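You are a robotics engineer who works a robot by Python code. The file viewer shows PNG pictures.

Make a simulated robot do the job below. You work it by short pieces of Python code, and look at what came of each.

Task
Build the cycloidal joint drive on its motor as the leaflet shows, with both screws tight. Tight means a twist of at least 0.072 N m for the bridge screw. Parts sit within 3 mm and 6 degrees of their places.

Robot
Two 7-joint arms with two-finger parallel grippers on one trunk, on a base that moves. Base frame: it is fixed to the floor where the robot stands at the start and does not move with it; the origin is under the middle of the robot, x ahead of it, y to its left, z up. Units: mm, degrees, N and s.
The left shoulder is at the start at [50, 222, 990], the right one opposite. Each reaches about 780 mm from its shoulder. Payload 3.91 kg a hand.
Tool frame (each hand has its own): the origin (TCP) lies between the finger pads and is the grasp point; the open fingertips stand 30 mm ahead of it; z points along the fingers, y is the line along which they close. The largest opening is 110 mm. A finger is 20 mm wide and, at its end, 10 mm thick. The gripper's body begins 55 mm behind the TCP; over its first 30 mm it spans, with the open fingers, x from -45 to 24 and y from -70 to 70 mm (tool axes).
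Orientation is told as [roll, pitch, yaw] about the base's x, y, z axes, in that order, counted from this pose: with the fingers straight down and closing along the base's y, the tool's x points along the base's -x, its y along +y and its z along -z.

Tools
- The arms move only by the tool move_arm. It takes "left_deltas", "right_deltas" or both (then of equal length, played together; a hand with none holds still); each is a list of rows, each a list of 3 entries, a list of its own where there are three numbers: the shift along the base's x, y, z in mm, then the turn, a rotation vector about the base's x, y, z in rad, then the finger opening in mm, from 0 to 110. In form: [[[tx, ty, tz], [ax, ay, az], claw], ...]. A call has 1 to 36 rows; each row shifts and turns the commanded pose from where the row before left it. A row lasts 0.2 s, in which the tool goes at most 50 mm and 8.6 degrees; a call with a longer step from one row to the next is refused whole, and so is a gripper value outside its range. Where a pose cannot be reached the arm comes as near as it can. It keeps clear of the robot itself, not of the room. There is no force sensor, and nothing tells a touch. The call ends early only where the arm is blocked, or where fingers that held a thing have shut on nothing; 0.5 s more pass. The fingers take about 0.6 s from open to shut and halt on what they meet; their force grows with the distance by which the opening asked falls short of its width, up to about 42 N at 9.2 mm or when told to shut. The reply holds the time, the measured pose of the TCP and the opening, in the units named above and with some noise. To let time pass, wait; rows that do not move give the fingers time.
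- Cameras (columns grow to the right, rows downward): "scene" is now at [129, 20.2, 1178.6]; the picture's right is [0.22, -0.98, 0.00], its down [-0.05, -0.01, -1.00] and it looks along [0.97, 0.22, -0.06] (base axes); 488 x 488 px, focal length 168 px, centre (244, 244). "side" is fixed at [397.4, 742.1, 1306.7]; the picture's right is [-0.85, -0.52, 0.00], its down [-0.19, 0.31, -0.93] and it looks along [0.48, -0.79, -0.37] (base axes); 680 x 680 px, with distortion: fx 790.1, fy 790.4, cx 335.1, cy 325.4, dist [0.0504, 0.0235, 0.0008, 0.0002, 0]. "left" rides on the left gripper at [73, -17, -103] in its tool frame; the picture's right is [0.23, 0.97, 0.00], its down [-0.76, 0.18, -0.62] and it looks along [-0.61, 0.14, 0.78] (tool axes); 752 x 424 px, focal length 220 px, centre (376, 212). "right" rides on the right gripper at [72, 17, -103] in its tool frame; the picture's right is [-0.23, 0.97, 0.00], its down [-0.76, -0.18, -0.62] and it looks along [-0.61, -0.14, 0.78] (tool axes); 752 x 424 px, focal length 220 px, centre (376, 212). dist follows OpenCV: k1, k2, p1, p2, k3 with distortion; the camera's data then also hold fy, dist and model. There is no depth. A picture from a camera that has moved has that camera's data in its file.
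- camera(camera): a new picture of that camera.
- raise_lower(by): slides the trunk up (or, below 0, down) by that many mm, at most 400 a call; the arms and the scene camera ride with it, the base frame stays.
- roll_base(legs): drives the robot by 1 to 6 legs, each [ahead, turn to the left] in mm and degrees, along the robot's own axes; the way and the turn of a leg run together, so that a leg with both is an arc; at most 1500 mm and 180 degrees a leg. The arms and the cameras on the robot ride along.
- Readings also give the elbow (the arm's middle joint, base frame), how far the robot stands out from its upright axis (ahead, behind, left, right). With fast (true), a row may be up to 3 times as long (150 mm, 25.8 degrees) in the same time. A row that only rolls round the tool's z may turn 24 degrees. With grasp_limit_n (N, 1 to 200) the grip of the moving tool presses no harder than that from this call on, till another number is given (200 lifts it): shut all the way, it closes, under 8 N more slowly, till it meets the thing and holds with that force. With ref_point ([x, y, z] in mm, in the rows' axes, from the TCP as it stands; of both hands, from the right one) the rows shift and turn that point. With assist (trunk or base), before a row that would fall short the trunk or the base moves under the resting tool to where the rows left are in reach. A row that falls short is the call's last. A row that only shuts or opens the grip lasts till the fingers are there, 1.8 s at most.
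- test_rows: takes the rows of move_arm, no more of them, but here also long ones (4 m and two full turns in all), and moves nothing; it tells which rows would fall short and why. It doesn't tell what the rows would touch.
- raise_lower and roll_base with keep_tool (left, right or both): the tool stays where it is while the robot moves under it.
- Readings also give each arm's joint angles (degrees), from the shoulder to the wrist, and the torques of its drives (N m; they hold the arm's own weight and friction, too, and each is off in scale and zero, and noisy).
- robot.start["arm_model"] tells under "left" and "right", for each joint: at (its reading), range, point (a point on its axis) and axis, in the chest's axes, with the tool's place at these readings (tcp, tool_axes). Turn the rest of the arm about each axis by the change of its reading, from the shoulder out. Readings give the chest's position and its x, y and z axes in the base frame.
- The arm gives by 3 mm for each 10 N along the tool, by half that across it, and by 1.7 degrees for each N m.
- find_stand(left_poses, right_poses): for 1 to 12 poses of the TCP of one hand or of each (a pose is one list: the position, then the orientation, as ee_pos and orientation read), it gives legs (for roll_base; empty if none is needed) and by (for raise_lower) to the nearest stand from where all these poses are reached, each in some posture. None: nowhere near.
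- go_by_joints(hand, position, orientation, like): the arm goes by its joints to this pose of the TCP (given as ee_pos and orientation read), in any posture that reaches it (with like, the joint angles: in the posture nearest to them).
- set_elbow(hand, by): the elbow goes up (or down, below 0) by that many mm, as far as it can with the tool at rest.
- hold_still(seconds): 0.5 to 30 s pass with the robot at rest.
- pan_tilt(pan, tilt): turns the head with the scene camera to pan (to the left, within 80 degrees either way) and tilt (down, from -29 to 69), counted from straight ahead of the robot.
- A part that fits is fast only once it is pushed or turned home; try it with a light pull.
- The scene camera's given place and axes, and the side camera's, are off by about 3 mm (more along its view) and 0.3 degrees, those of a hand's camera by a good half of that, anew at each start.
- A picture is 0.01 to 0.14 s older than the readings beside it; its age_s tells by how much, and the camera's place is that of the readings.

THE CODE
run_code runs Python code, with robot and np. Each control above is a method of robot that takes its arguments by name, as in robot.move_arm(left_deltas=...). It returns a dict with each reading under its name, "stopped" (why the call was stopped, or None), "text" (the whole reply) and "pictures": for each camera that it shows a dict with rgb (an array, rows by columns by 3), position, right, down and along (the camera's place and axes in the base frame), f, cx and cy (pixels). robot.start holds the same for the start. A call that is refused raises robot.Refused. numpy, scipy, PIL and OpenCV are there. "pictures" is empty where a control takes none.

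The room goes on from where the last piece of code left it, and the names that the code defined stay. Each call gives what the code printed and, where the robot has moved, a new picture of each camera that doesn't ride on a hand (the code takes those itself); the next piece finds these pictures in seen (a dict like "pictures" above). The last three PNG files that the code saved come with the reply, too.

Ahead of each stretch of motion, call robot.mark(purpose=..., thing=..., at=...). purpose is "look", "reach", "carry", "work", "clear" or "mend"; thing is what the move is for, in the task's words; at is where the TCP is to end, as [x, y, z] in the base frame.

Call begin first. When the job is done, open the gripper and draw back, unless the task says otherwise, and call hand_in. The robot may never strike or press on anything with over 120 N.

Request:
begin()

```text
The code runs in /workdir/runs/start0.
time_s: 0.0
left_ee_pos: [473.5, 315.1, 1074.9]
left_orientation: [0.0, 0.0, 0.1]
left_gripper_width: 109.9
left_joint angles: [129.6, 42.1, -102.3, 65.7, -68.8, 115.2, -154.8]
left_joint torques: [10.32, -3.28, 5.18, -0.75, 0.03, 0.17, -0.04]
left_elbow: [233.1, 405.2, 1135.2]
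right_ee_pos: [458.3, -104.0, 1121.4]
right_orientation: [0.0, -0.1, -0.1]
right_gripper_width: 109.8
right_joint angles: [130.6, 15.3, -95.1, 57.5, -58.5, 115.2, -132.4]
right_joint torques: [12.25, 2.5, 3.26, -1.92, 0.06, 0.08, 0.04]
right_elbow: [272.4, -283.8, 1177.4]
trunk travel left (down, up): [-232.0, 250.0]
robot x, y, heading: [2.3, -0.8, -0.2]
stands out: [520.0, 293.0, 471.0, 347.0]
chest position: [1.3, 0.2, 990.5]
chest axes: [[1.0, 0.0, 0.0], [0.0, 1.0, 0.0], [0.0, 0.0, 1.0]]
head pan, tilt: [12.8, 3.2]
at 0 s; pictures: scene, side
```

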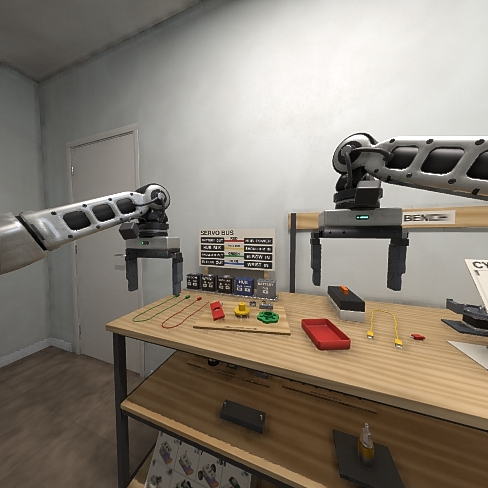

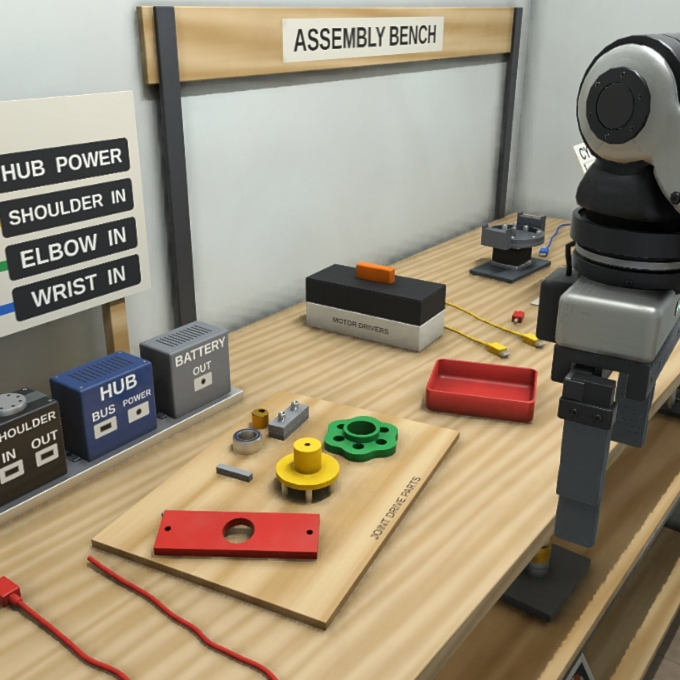

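```python
import json
from PIL import Image
print(robot.start.keys())
print(robot.start['text'])
print(json.dumps(robot.start['arm_model'], default=lambda o: o.tolist()))
for k,v in robot.start['pictures'].items():
    print(k, {a:b for a,b in v.items() if a!='rgb'})
print([m for m in dir(robot) if not m.startswith('_')])
for c in ['left','right']:
    r=robot.camera(camera=c)
    print(r['text'])
    p=r['pictures'][c]
    print({a:b for a,b in p.items() if a!='rgb'})
    Image.fromarray(p['rgb']).save(c+'.png')
```

```text
dict_keys(['stopped', 'text', 'time_s', 'left_ee_pos', 'left_orientation', 'left_gripper_width', 'left_joint angles', 'left_joint torques', 'left_elbow', 'right_ee_pos', 'right_orientation', 'right_gripper_width', 'right_joint angles', 'right_joint torques', 'right_elbow', 'trunk travel left (down, up)', 'robot x, y, heading', 'stands out', 'chest position', 'chest axes', 'head pan, tilt', 'pictures', 'arm_model'])
time_s: 0.0
left_ee_pos: [473.5, 315.1, 1074.9]
left_orientation: [0.0, 0.0, 0.1]
left_gripper_width: 109.9
left_joint angles: [129.6, 42.1, -102.3, 65.7, -68.8, 115.2, -154.8]
left_joint torques: [10.32, -3.28, 5.18, -0.75, 0.03, 0.17, -0.04]
left_elbow: [233.1, 405.2, 1135.2]
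right_ee_pos: [458.3, -104.0, 1121.4]
right_orientation: [0.0, -0.1, -0.1]
right_gripper_width: 109.8
right_joint angles: [130.6, 15.3, -95.1, 57.5, -58.5, 115.2, -132.4]
right_joint torques: [12.25, 2.5, 3.26, -1.92, 0.06, 0.08, 0.04]
right_elbow: [272.4, -283.8, 1177.4]
trunk travel left (down, up): [-232.0, 250.0]
robot x, y, heading: [2.3, -0.8, -0.2]
stands out: [520.0, 293.0, 471.0, 347.0]
chest position: [1.3, 0.2, 990.5]
chest axes: [[1.0, 0.0, 0.0], [0.0, 1.0, 0.0], [0.0, 0.0, 1.0]]
head pan, tilt: [12.8, 3.2]
{"left": {"at": [129.59, 42.11, -102.31, 65.71, -68.82, 115.16, -154.78], "range": [[-66.0, 170.0], [-23.0, 147.0], [-147.0, 147.0], [2.0, 144.0], [-164.0, 164.0], [-115.0, 115.0], [-172.0, 172.0]], "point": [[50.0, 157.8, 0.0], [50.0, 222.2, 0.0], [101.0, 282.1, 42.2], [233.0, 407.3, 145.8], [313.6, 390.0, 191.5], [474.0, 314.6, 274.8], [474.0, 314.6, 219.8]], "axis": [[0.0, -1.0, 0.0], [-0.6373, 0.0, 0.7706], [-0.5717, -0.6705, -0.4728], [0.5125, 0.1582, -0.844], [-0.8192, 0.3849, -0.4253], [0.4253, 0.905, -0.0002], [0.0, 0.0002, 1.0]], "slides": [false, false, false, false, false, false, false], "tcp": [474.0, 314.6, 84.8], "tool_axes": [[-1.0, -0.0009, 0.0], [-0.0009, 1.0, -0.0002], [0.0, -0.0002, -1.0]]}, "right": {"at": [130.6, 15.3, -95.07, 57.45, -58.46, 115.16, -132.4], "range": [[-66.0, 170.0], [-23.0, 147.0], [-147.0, 147.0], [2.0, 144.0], [-164.0, 164.0], [-115.0, 115.0], [-172.0, 172.0]], "point": [[50.0, -157.8, 0.0], [50.0, -222.2, 0.0], [115.4, -245.8, 56.0], [273.1, -281.5, 188.9], [338.9, -234.8, 237.6], [458.5, -103.9, 320.9], [458.5, -103.9, 265.9]], "axis": [[0.0, -1.0, 0.0], [0.6508, 0.0, -0.7592], [0.7323, -0.2638, 0.6277], [-0.6306, 0.0852, 0.7714], [0.6106, 0.668, 0.4253], [-0.7381, 0.6746, 0.0002], [0.0, 0.0003, -1.0]], "slides":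 [false, false, false, false, false, false, false], "tcp": [458.5, -103.9, 130.9], "tool_axes": [[-1.0, 0.0004, 0.0], [0.0004, 1.0, 0.0003], [0.0, 0.0003, -1.0]]}}
scene {'position': array([ 129. ,   20.2, 1178.6]), 'right': array([ 0.2211, -0.9753,  0.    ]), 'down': array([-0.0544, -0.0123, -0.9984]), 'along': array([ 0.9737,  0.2207, -0.0558]), 'f': 167.6, 'cx': 244.0, 'cy': 244.0, 'age_s': 0.027}
right {'position': array([ 386.5,  -88.2, 1224.1]), 'right': array([ 2.273e-01,  9.739e-01, -2.000e-04]), 'down': array([ 0.7625, -0.1779,  0.6221]), 'along': array([ 0.6058, -0.1415, -0.7829]), 'f': 220.4, 'cx': 376.0, 'cy': 212.0, 'age_s': 0.032}
left {'position': array([ 401. ,  297.4, 1177.6]), 'right': array([-2.282e-01,  9.736e-01, -1.000e-04]), 'down': array([0.7613, 0.1784, 0.6234]), 'along': array([ 0.607 ,  0.1422, -0.7819]), 'f': 220.4, 'cx': 376.0, 'cy': 212.0, 'age_s': 0.019}
side {'position': array([ 397.4,  742.1, 1306.7]), 'right': array([-0.8534, -0.5213,  0.    ]), 'down': array([-0.1913,  0.3132, -0.9302]), 'along': array([ 0.4849, -0.7939, -0.367 ]), 'f': 790.1, 'cx': 335.1, 'cy': 325.4, 'fy': 790.4, 'dist': array([0.0504, 0.0235, 0.0008, 0.0002, 0.    ]), 'model': 'radial', 'age_s': 0.027}
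['Refused', 'start']
taken
{'position': array([ 401. ,  297.4, 1177.6]), 'right': array([-2.282e-01,  9.736e-01, -1.000e-04]), 'down': array([0.7613, 0.1784, 0.6234]), 'along': array([ 0.607 ,  0.1422, -0.7819]), 'f': 220.4, 'cx': 376.0, 'cy': 212.0, 'age_s': 0.019}
taken
{'position': array([ 386.5,  -88.2, 1224.1]), 'right': array([ 2.273e-01,  9.739e-01, -2.000e-04]), 'down': array([ 0.7625, -0.1779,  0.6221]), 'along': array([ 0.6058, -0.1415, -0.7829]), 'f': 220.4, 'cx': 376.0, 'cy': 212.0, 'age_s': 0.032}
at 0 s; pictures: left.png, right.png
```

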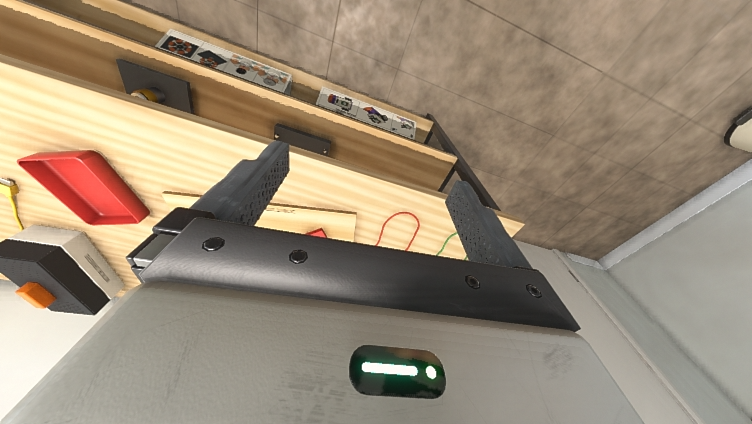

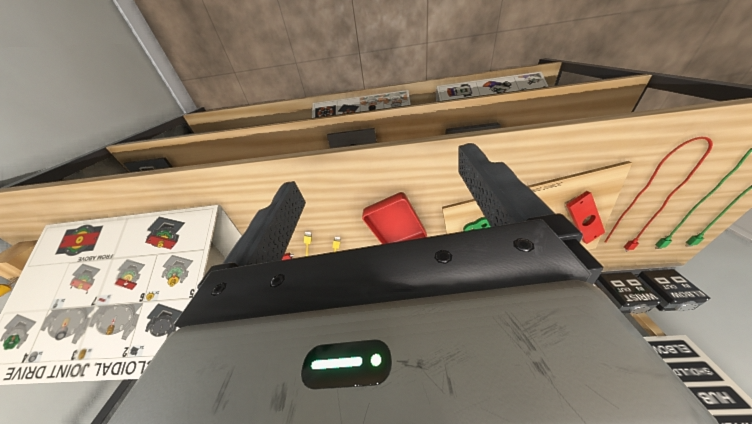

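```python
import cv2
def cam(c):
    return robot.camera(camera=c)['pictures'][c]
def crop(p, box, s, name, rot=False):
    im=p['rgb'] if isinstance(p,dict) else p
    x0,y0,x1,y1=box
    c=cv2.resize(im[y0:y1,x0:x1],None,fx=s,fy=s,interpolation=cv2.INTER_CUBIC)
    if rot: c=c[::-1,::-1]
    Image.fromarray(c).save(name)
pr=cam('right')
crop(pr,(0,190,260,400),5,'a.png',True)
ps=cam('side')
crop(ps,(130,380,430,600),4,'b.png')
robot.mark(purpose='look',thing='leaflet',at=[458,-104,1121])
r=robot.pan_tilt(pan=-30,tilt=20)
print(r['text'])
```

```text
time_s: 1.5
left_ee_pos: [473.5, 315.1, 1074.9]
left_orientation: [0.0, 0.0, 0.1]
left_gripper_width: 109.9
left_joint angles: [129.6, 42.1, -102.3, 65.7, -68.8, 115.2, -154.8]
left_joint torques: [10.37, -3.28, 5.13, -0.72, 0.03, 0.2, -0.03]
left_elbow: [233.1, 405.2, 1135.2]
right_ee_pos: [458.3, -104.0, 1121.3]
right_orientation: [0.0, -0.1, -0.1]
right_gripper_width: 109.8
right_joint angles: [130.6, 15.3, -95.1, 57.5, -58.5, 115.2, -132.4]
right_joint torques: [12.32, 2.45, 3.34, -1.93, 0.06, 0.08, 0.02]
right_elbow: [272.4, -283.8, 1177.4]
trunk travel left (down, up): [-232.0, 250.0]
robot x, y, heading: [2.3, -0.8, -0.2]
stands out: [520.0, 293.0, 471.0, 347.0]
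chest position: [1.3, 0.2, 990.5]
chest axes: [[1.0, 0.0, 0.0], [0.0, 1.0, 0.0], [0.0, 0.0, 1.0]]
head pan, tilt: [-29.9, 20.0]
at 2 s; pictures: scene, side, a.png, b.png
```

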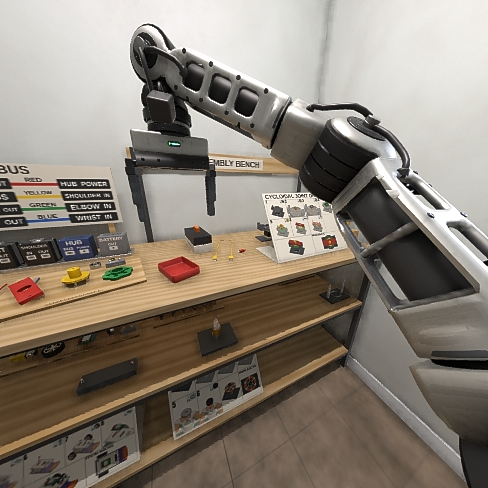

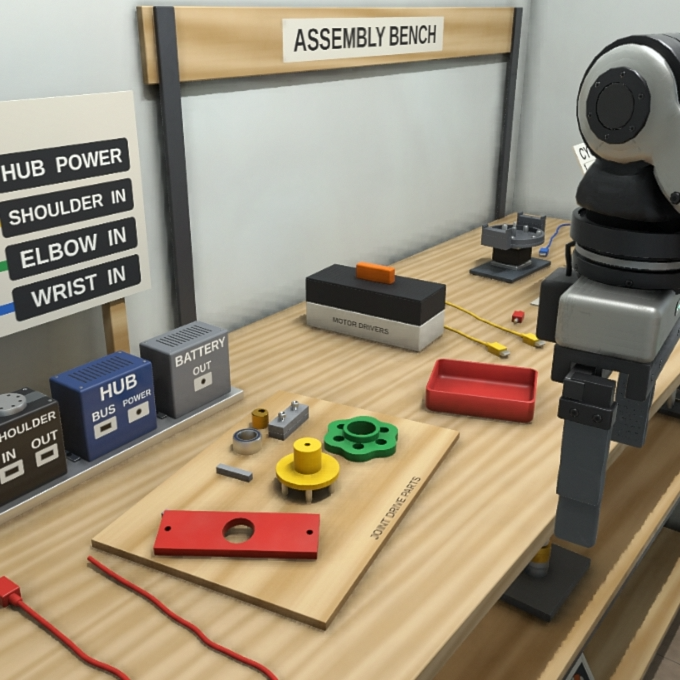

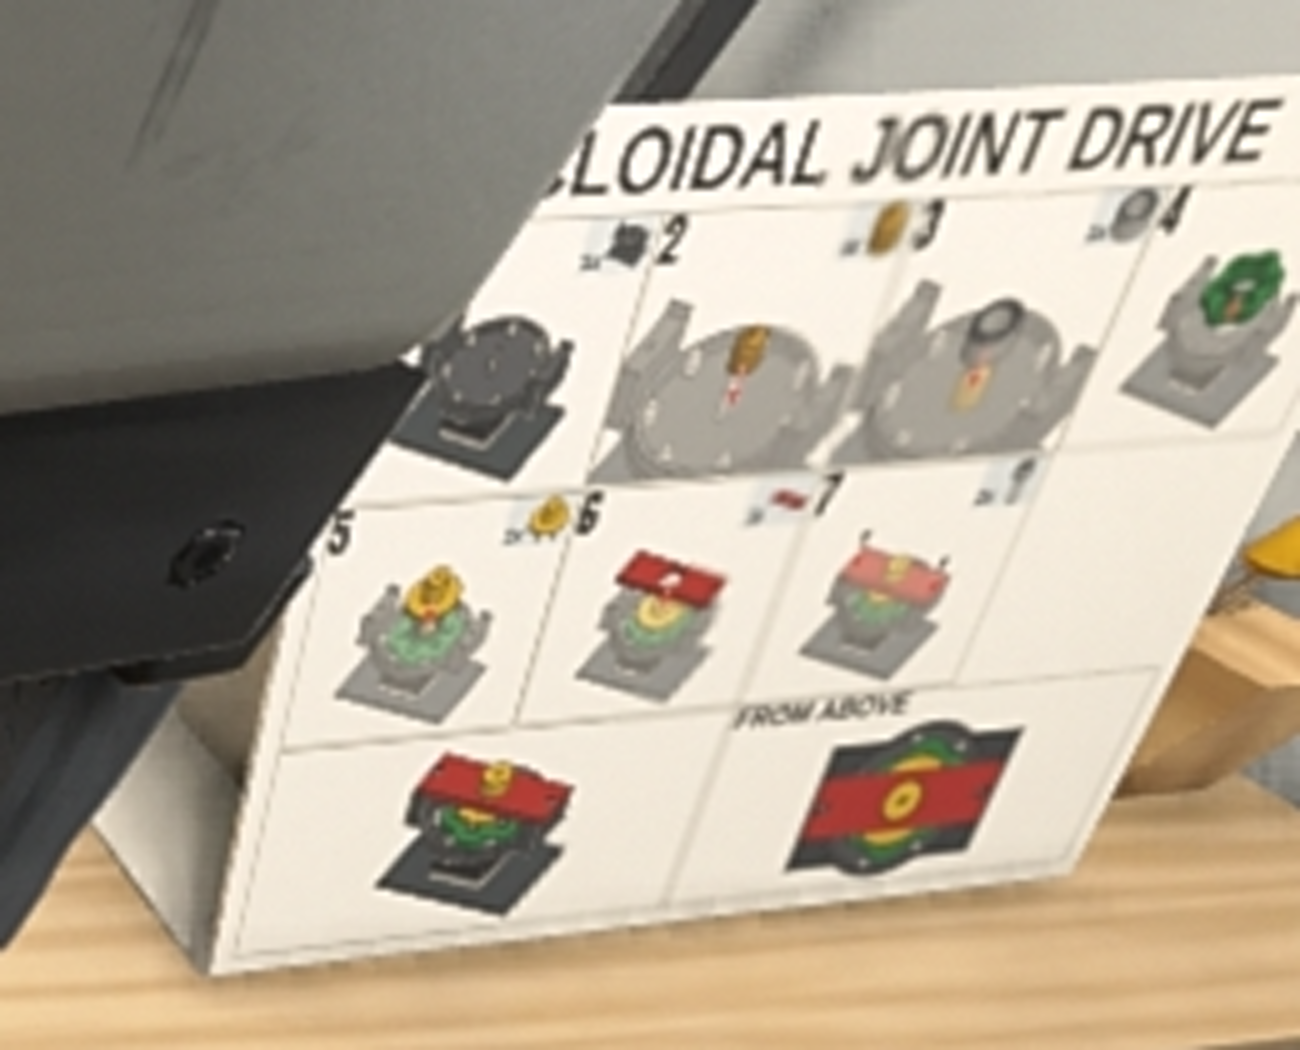

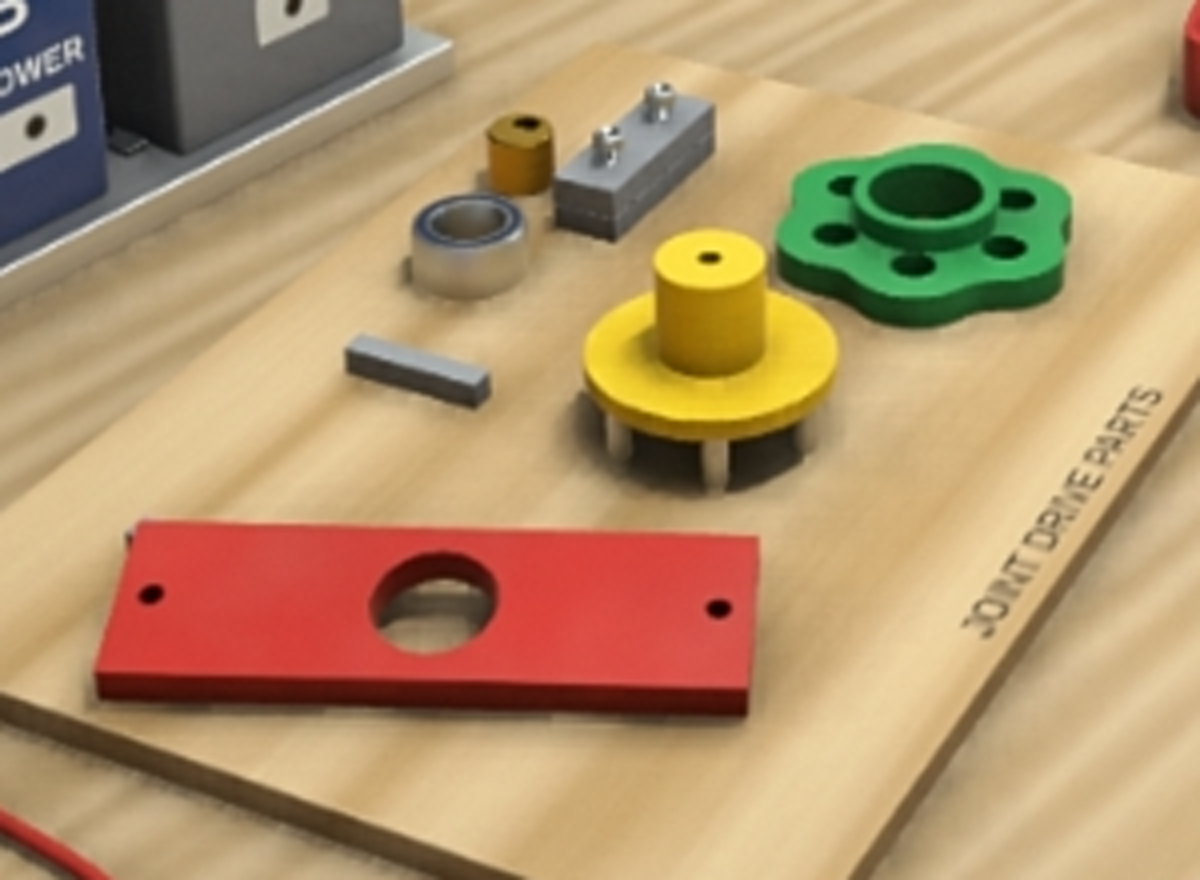

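```python
def avg(c,n=6):
    ps=[cam(c) for _ in range(n)]
    p=dict(ps[-1]); p['rgb']=np.clip(np.mean([q['rgb'].astype(float) for q in ps],0)+.5,0,255).astype(np.uint8)
    for k in ['position','right','down','along']:
        p[k]=np.mean([q[k] for q in ps],0)
    return p
S0=avg('side'); C1=avg('scene'); C0=robot.start['pictures']['scene']; L0=avg('left'); R0=avg('right')
crop(S0,(450,190,590,330),8,'a.png')
crop(C1,(150,180,400,380),5,'b.png')
crop(L0,(100,30,350,170),5,'c.png',True)
print(robot.camera(camera='side'))
```

```text
{'stopped': None, 'text': 'taken', 'taken': '', 'pictures': {'side': {'position': array([ 397.4,  742.1, 1306.7]), 'right': array([-0.8534, -0.5213,  0.    ]), 'down': array([-0.1913,  0.3132, -0.9302]), 'along': array([ 0.4849, -0.7939, -0.367 ]), 'f': 790.1, 'cx': 335.1, 'cy': 325.4, 'fy': 790.4, 'dist': array([0.0504, 0.0235, 0.0008, 0.0002, 0.    ]), 'model': 'radial', 'age_s': 0.032, 'rgb': array([[[223, 230, 221],
        [224, 230, 222],
        [223, 230, 222],
        ...,
        [198, 204, 197],
        [198, 204, 197],
        [198, 204, 198]],

       [[223, 230, 222],
        [223, 230, 222],
        [222, 229, 221],
        ...,
        [197, 204, 197],
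        [196, 203, 196],
        [197, 204, 197]],

       [[222, 228, 221],
        [223, 230, 222],
        [223, 230, 222],
        ...,
        [196, 203, 196],
        [196, 203, 197],
        [196, 203, 196]],

       ...,

       [[206, 181, 140],
        [207, 181, 141],
        [205, 180, 140],
        ...,
        [114, 101,  86],
        [115, 103,  88],
        [116, 104,  89]],

       [[205, 181, 139],
        [205, 180, 139],
        [205, 180, 139],
        ...,
        [118, 105,  90],
        [116, 104,  89],
        [116, 104,  88]],

       [[206, 181, 139],
        [207, 181, 140],
        [205, 179, 138],
        ...,
        [116, 104,  89],
        [116, 104,  89],
        [117, 104,  89]]], shape=(680, 680, 3), dtype=uint8)}}}
at 2 s; pictures: a.png, b.png, c.png
```

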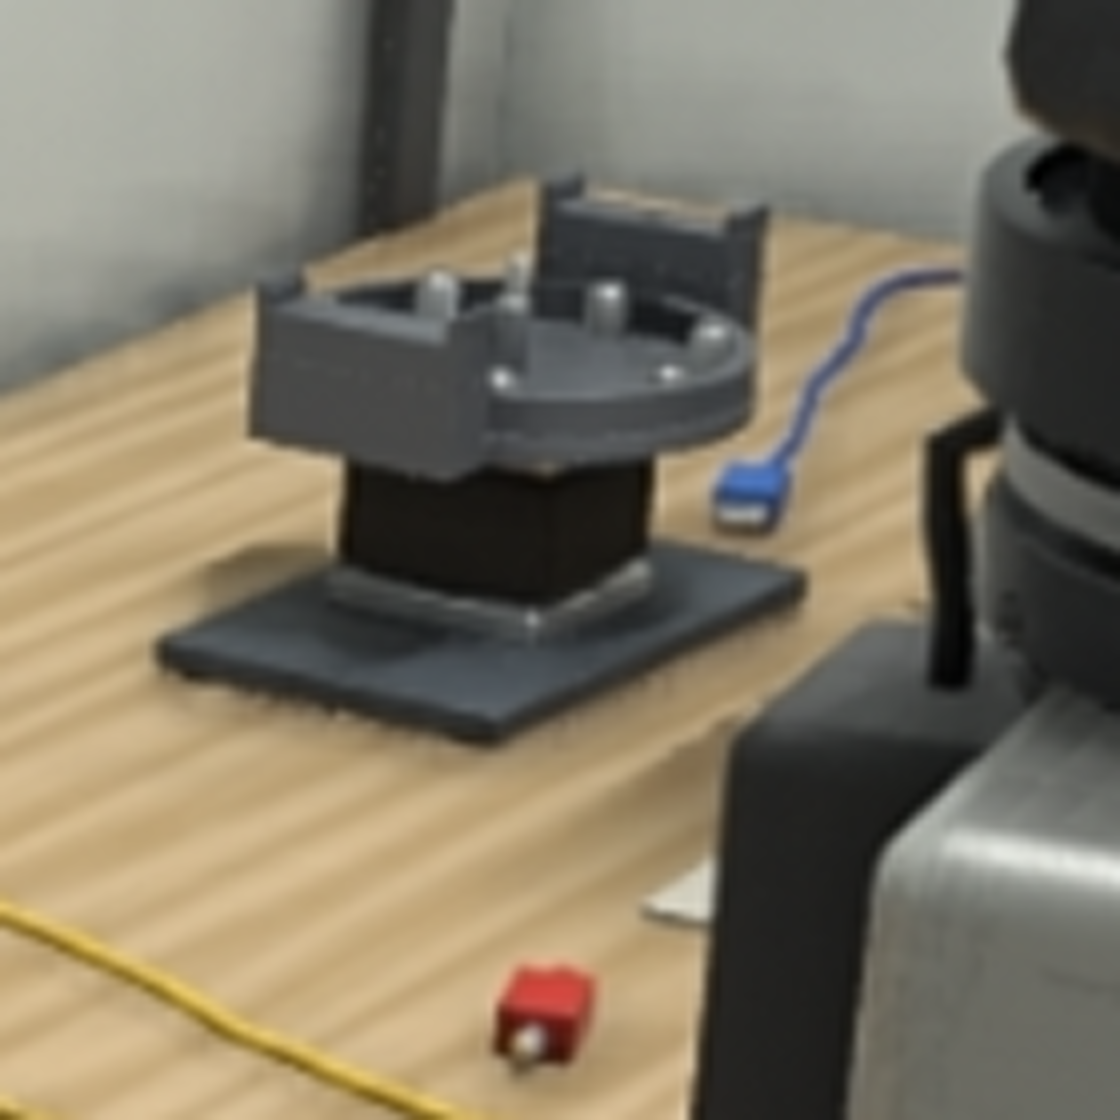

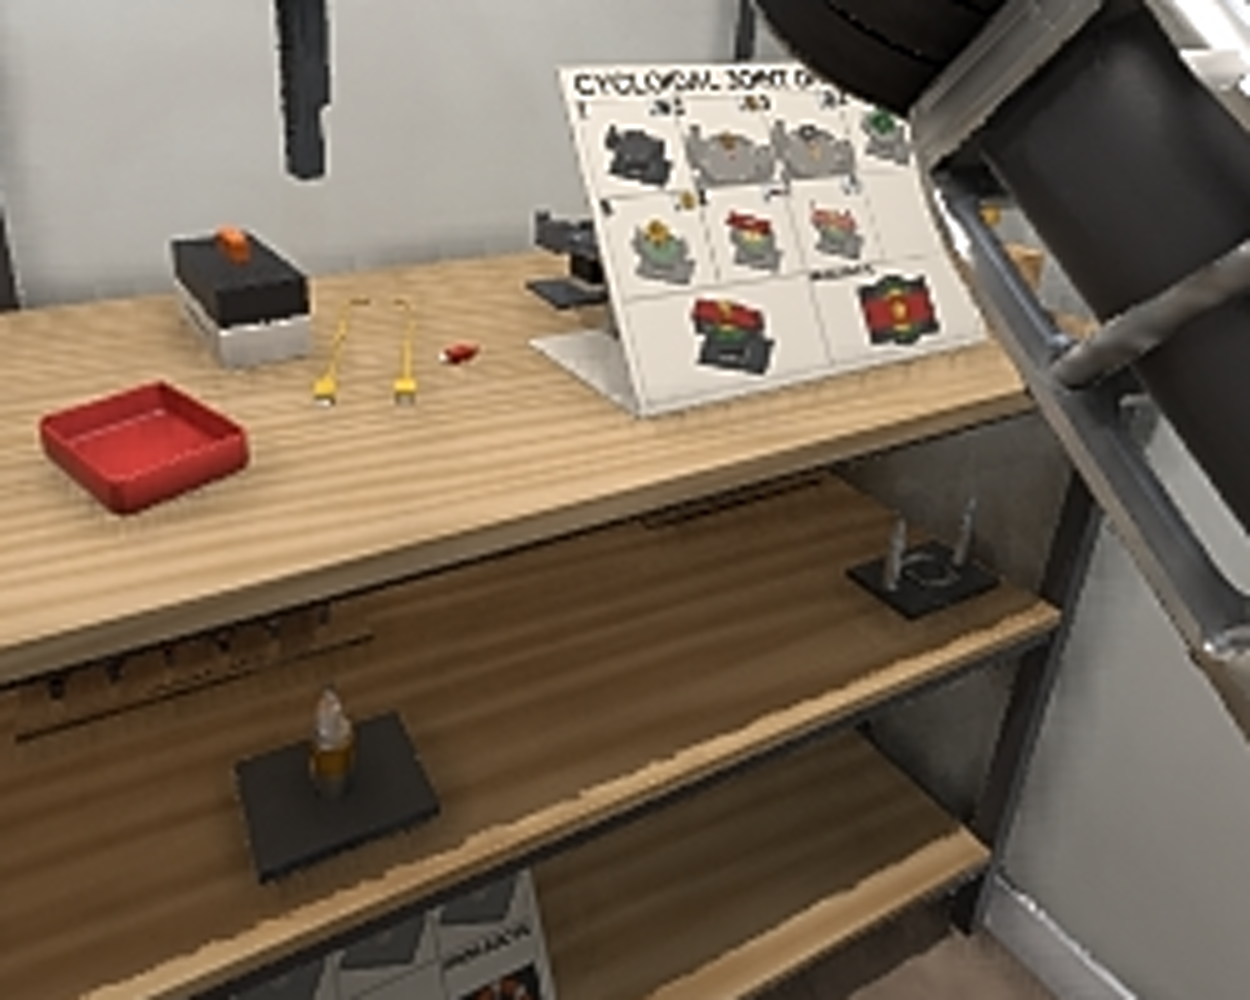

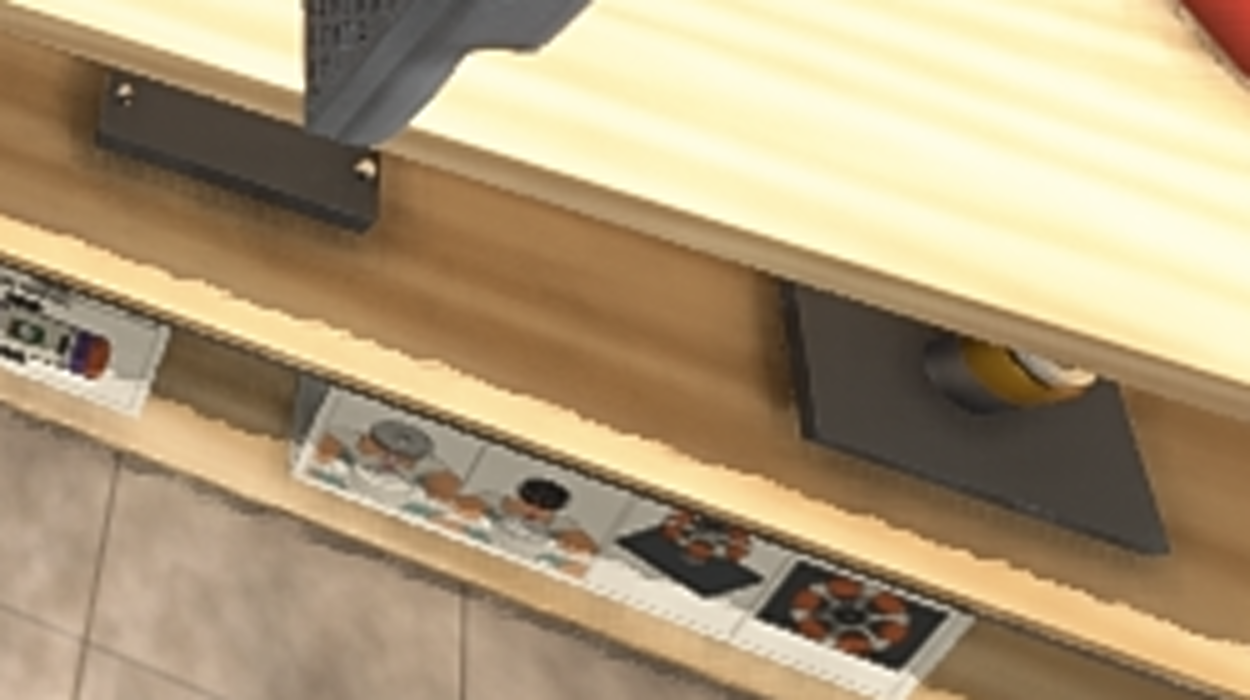

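```python
np.set_printoptions(precision=2,suppress=True,linewidth=160)
def ray(p,u,v):
    fy=p.get('fy',p['f'])
    if 'dist' in p:
        K=np.array([[p['f'],0,p['cx']],[0,fy,p['cy']],[0,0,1]])
        x,y=cv2.undistortPoints(np.array([[[u,v]]],float),K,np.array(p['dist']))[0,0]
    else:
        x,y=(u-p['cx'])/p['f'],(v-p['cy'])/fy
    d=p['along']+x*p['right']+y*p['down']
    return np.array(p['position'],float),d/np.linalg.norm(d)
def proj(p,X):
    X=np.atleast_2d(X).astype(float)-p['position']
    z=X@p['along']; x=X@p['right']/z; y=X@p['down']/z
    if 'dist' in p:
        k1,k2,p1,p2,k3=p['dist']; r2=x*x+y*y; s=1+k1*r2+k2*r2**2+k3*r2**3
        x,y=x*s+2*p1*x*y+p2*(r2+2*x*x), y*s+p1*(r2+2*y*y)+2*p2*x*y
    return np.c_[p['cx']+p['f']*x,p['cy']+p.get('fy',p['f'])*y]
def tri(*obs):
    A=np.zeros((3,3));b=np.zeros(3)
    for p,u,v in obs:
        o,d=ray(p,u,v);M=np.eye(3)-np.outer(d,d);A+=M;b+=M@o
    X=np.linalg.solve(A,b)
    return X,[np.round(proj(p,X)[0]-[u,v],1) for p,u,v in obs]
def onz(p,u,v,z):
    o,d=ray(p,u,v);return o+d*(z-o[2])/d[2]
print('board corner near-left',tri((S0,326,622),(R0,631,162),(C0,193,326)))
print('board corner near-right',tri((S0,459,430),(R0,442,207),(C0,291,332),(L0,163,192)))
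print('motor plate corner',tri((S0,470,271),(C1,255.5,237)))
print('leaflet back corner',tri((S0,530.5,303.5),(C1,256,248.5)))
print('leaflet front corner',tri((R0,217.5,205),(C1,278,262.5)))
print('red plug',tri((S0,518,316),(C1,242,250.7),(C0,418,337)))
crop(R0,(0,130,376,330),3,'a.png',True)
crop(R0,(376,110,752,330),3,'b.png',True)
crop(C0,(100,250,488,400),3,'c.png')
```

```text
board corner near-left (array([661.47, 322.85, 855.37]), [array([0.5, 6.3]), array([ 1.9, -1.5]), array([ 1.7, -1.4])])
board corner near-right (array([691.59, -15.3 , 857.08]), [array([1.4, 4.2]), array([1. , 0.9]), array([ 0.8, -0.6]), array([-0.6,  0.2])])
motor plate corner (array([ 912.87, -581.69,  856.3 ]), [array([0.1, 3.5]), array([ 0.1, -1.1])])
leaflet back corner (array([ 765.74, -486.84,  850.59]), [array([0.3, 3.3]), array([ 0.1, -1.1])])
leaflet front corner (array([ 579.82, -471.06,  852.7 ]), [array([ 1.6, -0.4]), array([ 0.6, -0.5])])
red plug (array([ 758.5 , -405.37,  855.44]), [array([0.7, 3.9]), array([ 0.6, -0.7]), array([-1. , -1.4])])
at 2 s; pictures: a.png, b.png, c.png
```

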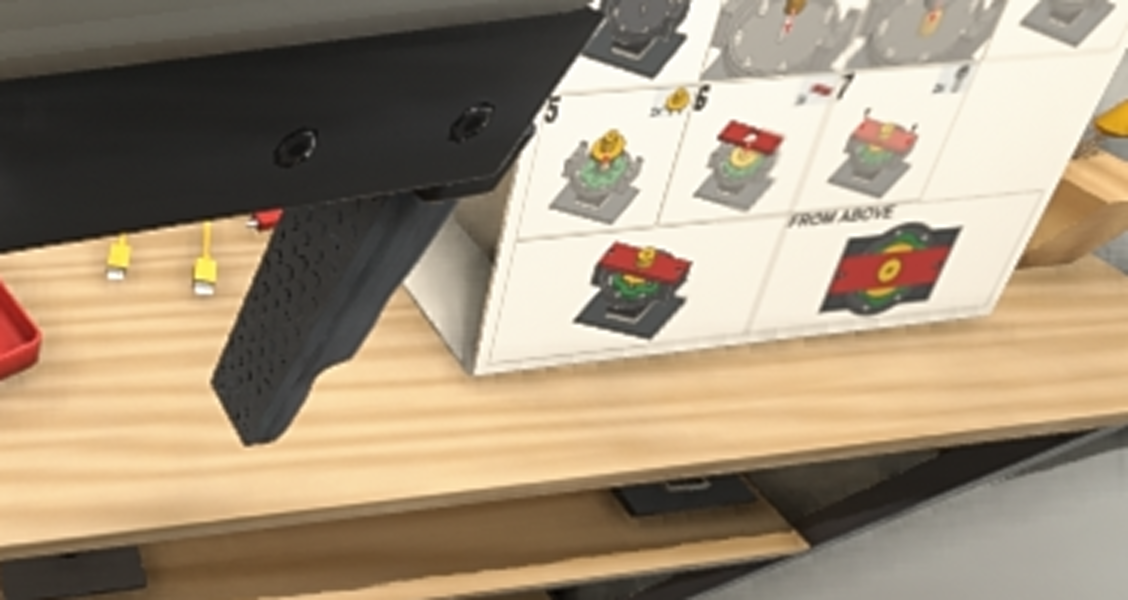

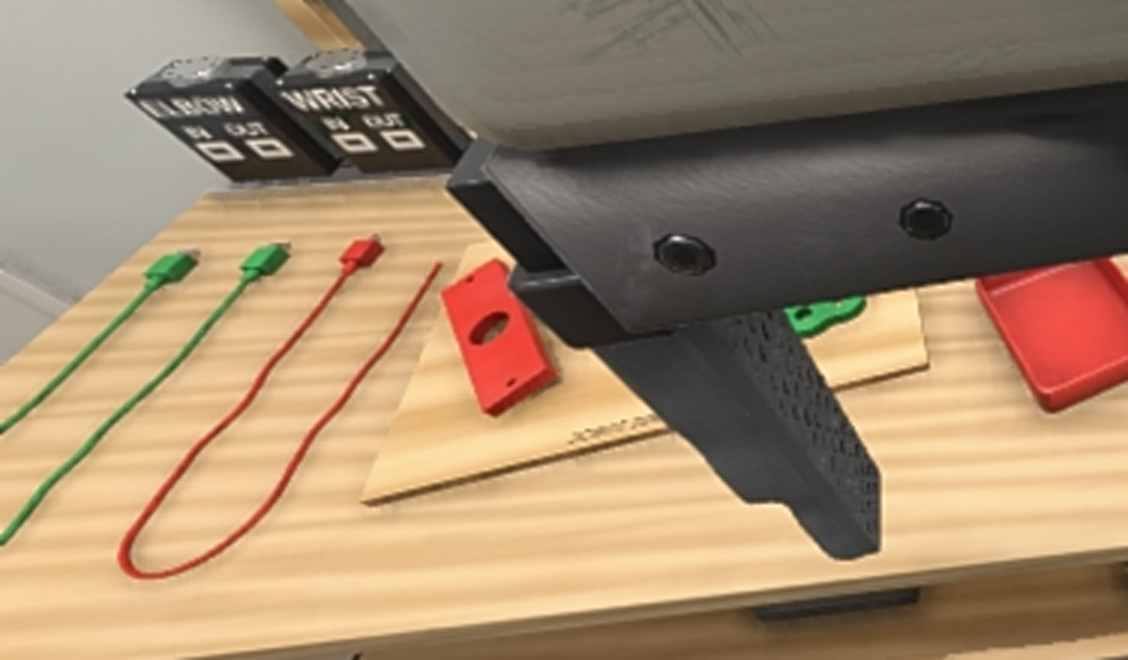

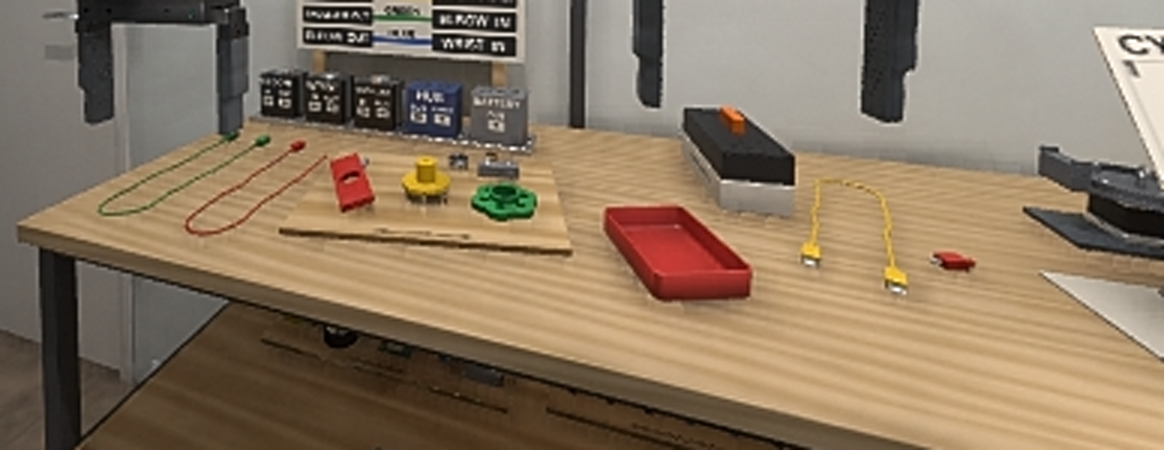

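```python
print('table edge')
for u,v in [(106,324),(300,378),(487,427)]: print(onz(C0,u,v,850))
for u,v in [(0,346),(150,305),(355,258)]: print(onz(C1,u,v,850))
for u,v in [(0,188),(376,148),(751,108)]: print(onz(R0,u,v,850))
print('leaflet',onz(R0,46,224,850),onz(R0,217.5,205,850))
print('leaflet top left',tri((C1,150+558/5,180+66/5),(C0,100+1093/3,250+28/3),(S0,573,148)))
print('motor plate',[onz(S0,450+u/8,190+v/8+3.5,856) for u,v in [(157,643),(492,720),(806,570)]])
print('table far corner',onz(S0,450+535/8,190+178/8+3.5,850))
for n,u,v,z in [('cam',520,130,876),('bearing',470,218,871),('screw1',607,135,880),('screw2',660,92,880),('disc',925,190,880),('flange',710,258,910),('bridge',433,600,870),('bar',417,365,864)]:
    print(n,onz(S0,130+u/4,380+v/4+5,z))
print('wall/floor',[onz(C1,u,v,0) for u,v in [(348,360),(400,420),(460,485)]])
print('block',onz(R0,20,240,850))
```

```text
table edge
[601.62 648.48 850.  ]
[515.33 -24.05 850.  ]
[ 483.1  -325.85  850.  ]
[569.74 249.6  850.  ]
[555.91 -11.32 850.  ]
[ 450.87 -784.64  850.  ]
[ 445.89 -872.91  850.  ]
[ 535.74 -123.08  850.  ]
[606.33 467.5  850.  ]
leaflet [ 539.88 -892.32  850.  ] [ 581.41 -478.02  850.  ]
leaflet top left (array([ 724.26, -480.81, 1111.88]), [array([ 0.3, -0.1]), array([-0.4, -1. ]), array([-0.3,  2.3])])
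motor plate [array([ 915.55, -585.86,  856.  ]), array([ 829.99, -571.97,  856.  ]), array([ 805.02, -719.63,  856.  ])]
table far corner [ 1002.33 -1090.91   850.  ]
cam [890.11 100.47 876.  ]
bearing [877.26 141.09 871.  ]
screw1 [862.74  96.05 880.  ]
screw2 [864.63  66.58 880.  ]
disc [770.36  76.57 880.  ]
flange [772.35 179.99 910.  ]
bridge [781.42 280.28 870.  ]
bar [850.81 198.49 864.  ]
wall/floor [array([  469.65, -1078.02,     0.  ]), array([ 155.36, -997.03,    0.  ]), array([ -51.56, -958.52,    0.  ])]
block [  564.91 -1011.93   850.  ]
at 2 s; pictures: none, as the robot has not moved
```

```python
from scipy.spatial.transform import Rotation as Rot
for kw in [dict(right_poses=[[860,-653,960,0,0,0]]),dict(left_poses=[[860,-653,960,0,0,0]]),dict(left_poses=[[890,100,890,0,0,0]]),dict(left_poses=[[890,100,890,0,0,0]],right_poses=[[860,-653,960,0,0,0]]),dict(right_poses=[[890,100,890,0,0,0],[860,-653,960,0,0,0]])]:
    try:
        r=robot.find_stand(**kw); print(kw,r['text'])
    except Exception as e: print(kw,e)
```

```text
{'right_poses': [[860, -653, 960, 0, 0, 0]]} legs: [[0.0, -74.1], [546.0, 0.0], [0.0, 134.1]]
by: 100.0
{'left_poses': [[860, -653, 960, 0, 0, 0]]} legs: [[0.0, -77.5], [691.5, 0.0], [0.0, 17.5]]
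by: 100.0
{'left_poses': [[890, 100, 890, 0, 0, 0]]} legs: [[225.0, 0.0], [0.0, -60.0]]
by: 0.0
{'left_poses': [[890, 100, 890, 0, 0, 0]], 'right_poses': [[860, -653, 960, 0, 0, 0]]} legs: None
by: None
{'right_poses': [[890, 100, 890, 0, 0, 0], [860, -653, 960, 0, 0, 0]]} legs: None
by: None
at 2 s; pictures: scene, side
```

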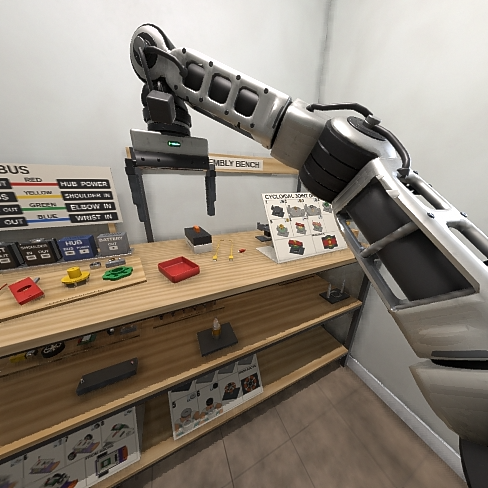

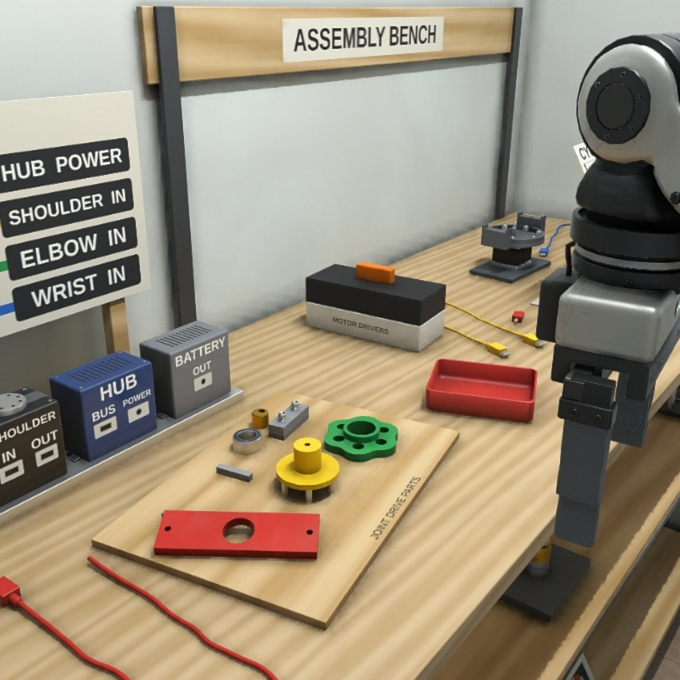

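```python
robot.mark(purpose='look',thing='floor along the bench',at=[458,-104,1121])
r=robot.pan_tilt(pan=-55,tilt=62)
C2=avg('scene',3)
crop(C2,(0,0,488,488),2,'a.png')
print({a:b for a,b in C2.items() if a!='rgb'})
```

```text
{'position': array([  76.9,  -52.6, 1090.9]), 'right': array([-0.82, -0.57,  0.  ]), 'down': array([-0.51,  0.72, -0.47]), 'along': array([ 0.27, -0.38, -0.88]), 'f': 167.6, 'cx': 244.0, 'cy': 244.0, 'age_s': 0.026}
at 3 s; pictures: scene, side, a.png
```

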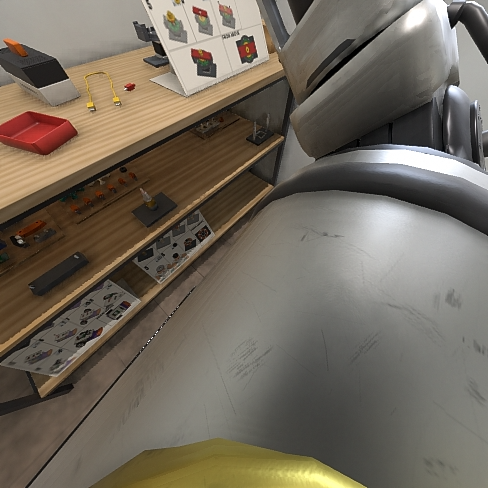

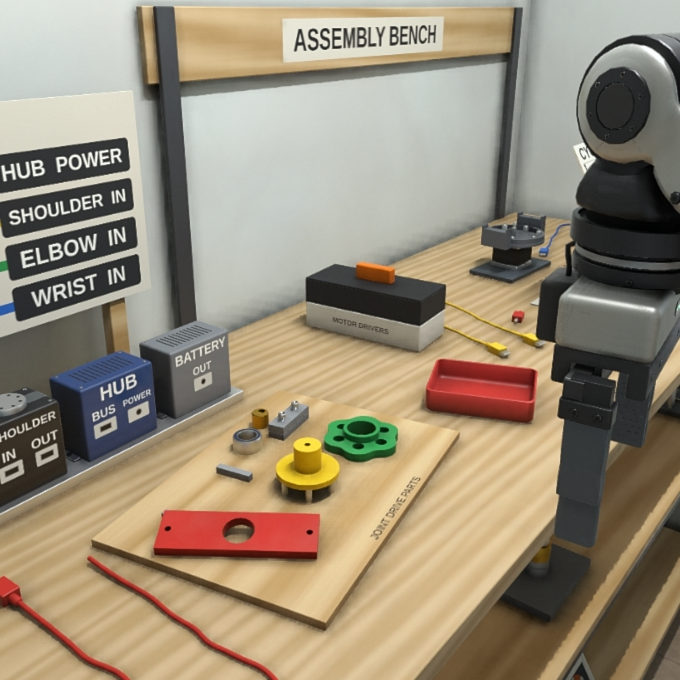

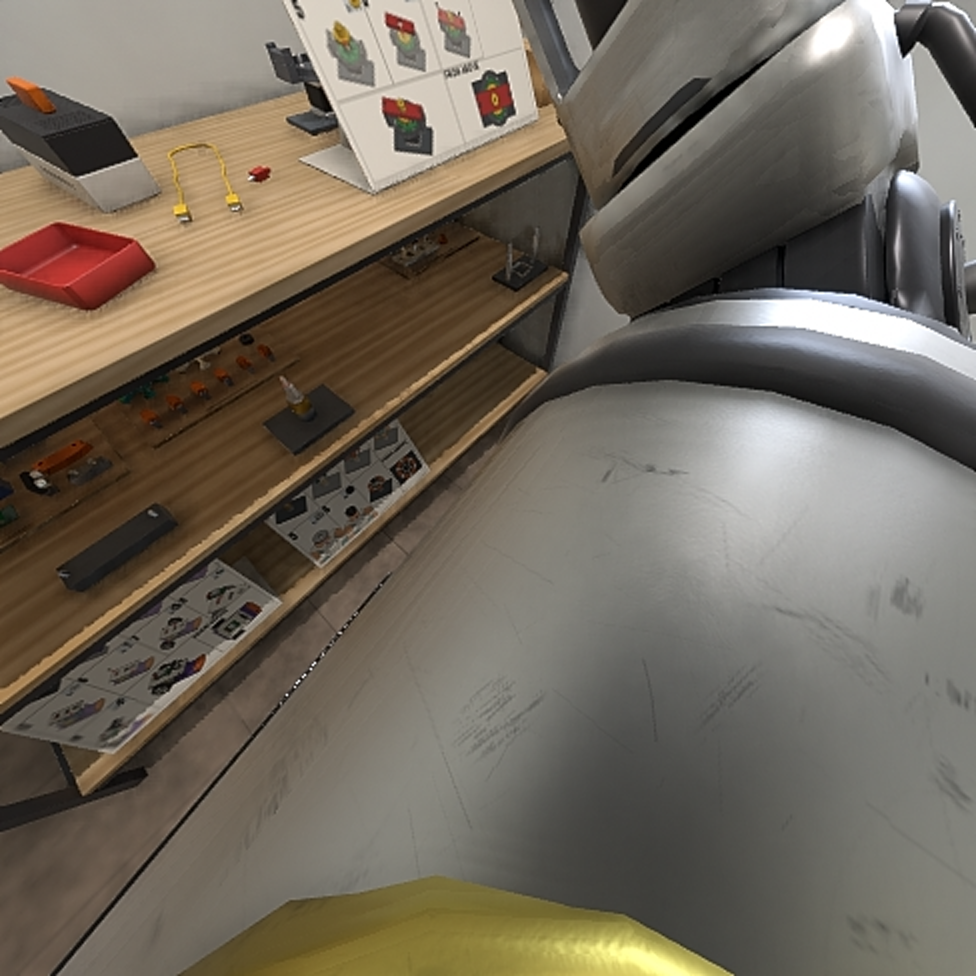

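```python
for u,v in [(0,420/2),(280/2,288/2),(560/2,143/2)]: print(onz(C2,u,v,850))
TH=np.radians(-6.5); NN=np.array([np.cos(TH),np.sin(TH),0]); TT=np.array([-np.sin(TH),np.cos(TH),0])
def uw(X): return np.array([X[0]*NN[0]+X[1]*NN[1],X[0]*TT[0]+X[1]*TT[1]])
print('edge',[uw(onz(C2,u,v,850)) for u,v in [(0,420/2),(280/2,288/2),(560/2,143/2)]],uw([536,-123]),uw([606,467]),uw([446,-873]))
def endpose(legs,st=(2.3,-0.8,-0.2)):
    x,y,h=st
    for d,a in legs:
        for i in range(50):
            hm=np.radians(h+a/100); x+=d/50*np.cos(hm); y+=d/50*np.sin(hm); h+=a/50
    return np.array([x,y,h])
for hand in ['left','right']:
  for P in [[860,-653,960],[870,-590,1100],[853,-715,1100],[900,-653,960],[930,-653,960],[890,100,890],[930,100,890],[970,100,890],[1010,100,890],[600,-1000,980]]:
    r=robot.find_stand(**{hand+'_poses':[P+[0,0,0]]})
    if r['legs'] is None: print(hand,P,None); continue
    e=endpose(r['legs']); print(hand,P,e,uw(e),r['by'])
```

```text
[554.85  40.59 850.  ]
[ 507.69 -235.87  850.  ]
[ 446.32 -804.52  850.  ]
edge [array([546.69, 103.14]), array([ 531.13, -176.88]), array([ 534.52, -748.82])] [546.48 -61.53] [549.24 532.6 ] [ 541.96 -816.9 ]
left [860, -653, 960] [ 149.61 -676.43  -60.2 ] [ 225.22 -655.14] 100.0
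left [870, -590, 1100] [ 149.83 -601.45  -60.2 ] [ 216.96 -580.62] 200.0
left [853, -715, 1100] [ 149.61 -676.43  -60.2 ] [ 225.22 -655.14] 200.0
left [900, -653, 960] [ 149.61 -676.43  -60.2 ] [ 225.22 -655.14] 100.0
left [930, -653, 960] None
left [890, 100, 890] [227.3   -1.59 -60.2 ] [226.02  24.16] 0.0
left [930, 100, 890] [227.3   -1.59 -60.2 ] [226.02  24.16] 100.0
left [970, 100, 890] [227.3   -1.59 -60.2 ] [226.02  24.16] 100.0
left [1010, 100, 890] None
left [600, -1000, 980] [ 149.61 -676.43  -60.2 ] [ 225.22 -655.14] 100.0
right [860, -653, 960] [ 150.05 -526.43   59.8 ] [ 208.68 -506.06] 100.0
right [870, -590, 1100] [ 226.51 -226.59   29.8 ] [ 250.71 -199.49] 200.0
right [853, -715, 1100] [ 149.83 -601.45   59.8 ] [ 216.96 -580.62] 200.0
right [900, -653, 960] [ 150.05 -526.43   59.8 ] [ 208.68 -506.06] 100.0
right [930, -653, 960] None
right [890, 100, 890] [227.63  73.29  59.8 ] [217.87  98.58] 0.0
right [930, 100, 890] [227.78 148.44  59.8 ] [209.51 173.28] 100.0
right [970, 100, 890] [227.78 148.44  59.8 ] [209.51 173.28] 100.0
right [1010, 100, 890] None
right [600, -1000, 980] [ 149.83 -601.45   -0.2 ] [ 216.96 -580.62] 0.0
at 3 s; pictures: scene, side
```

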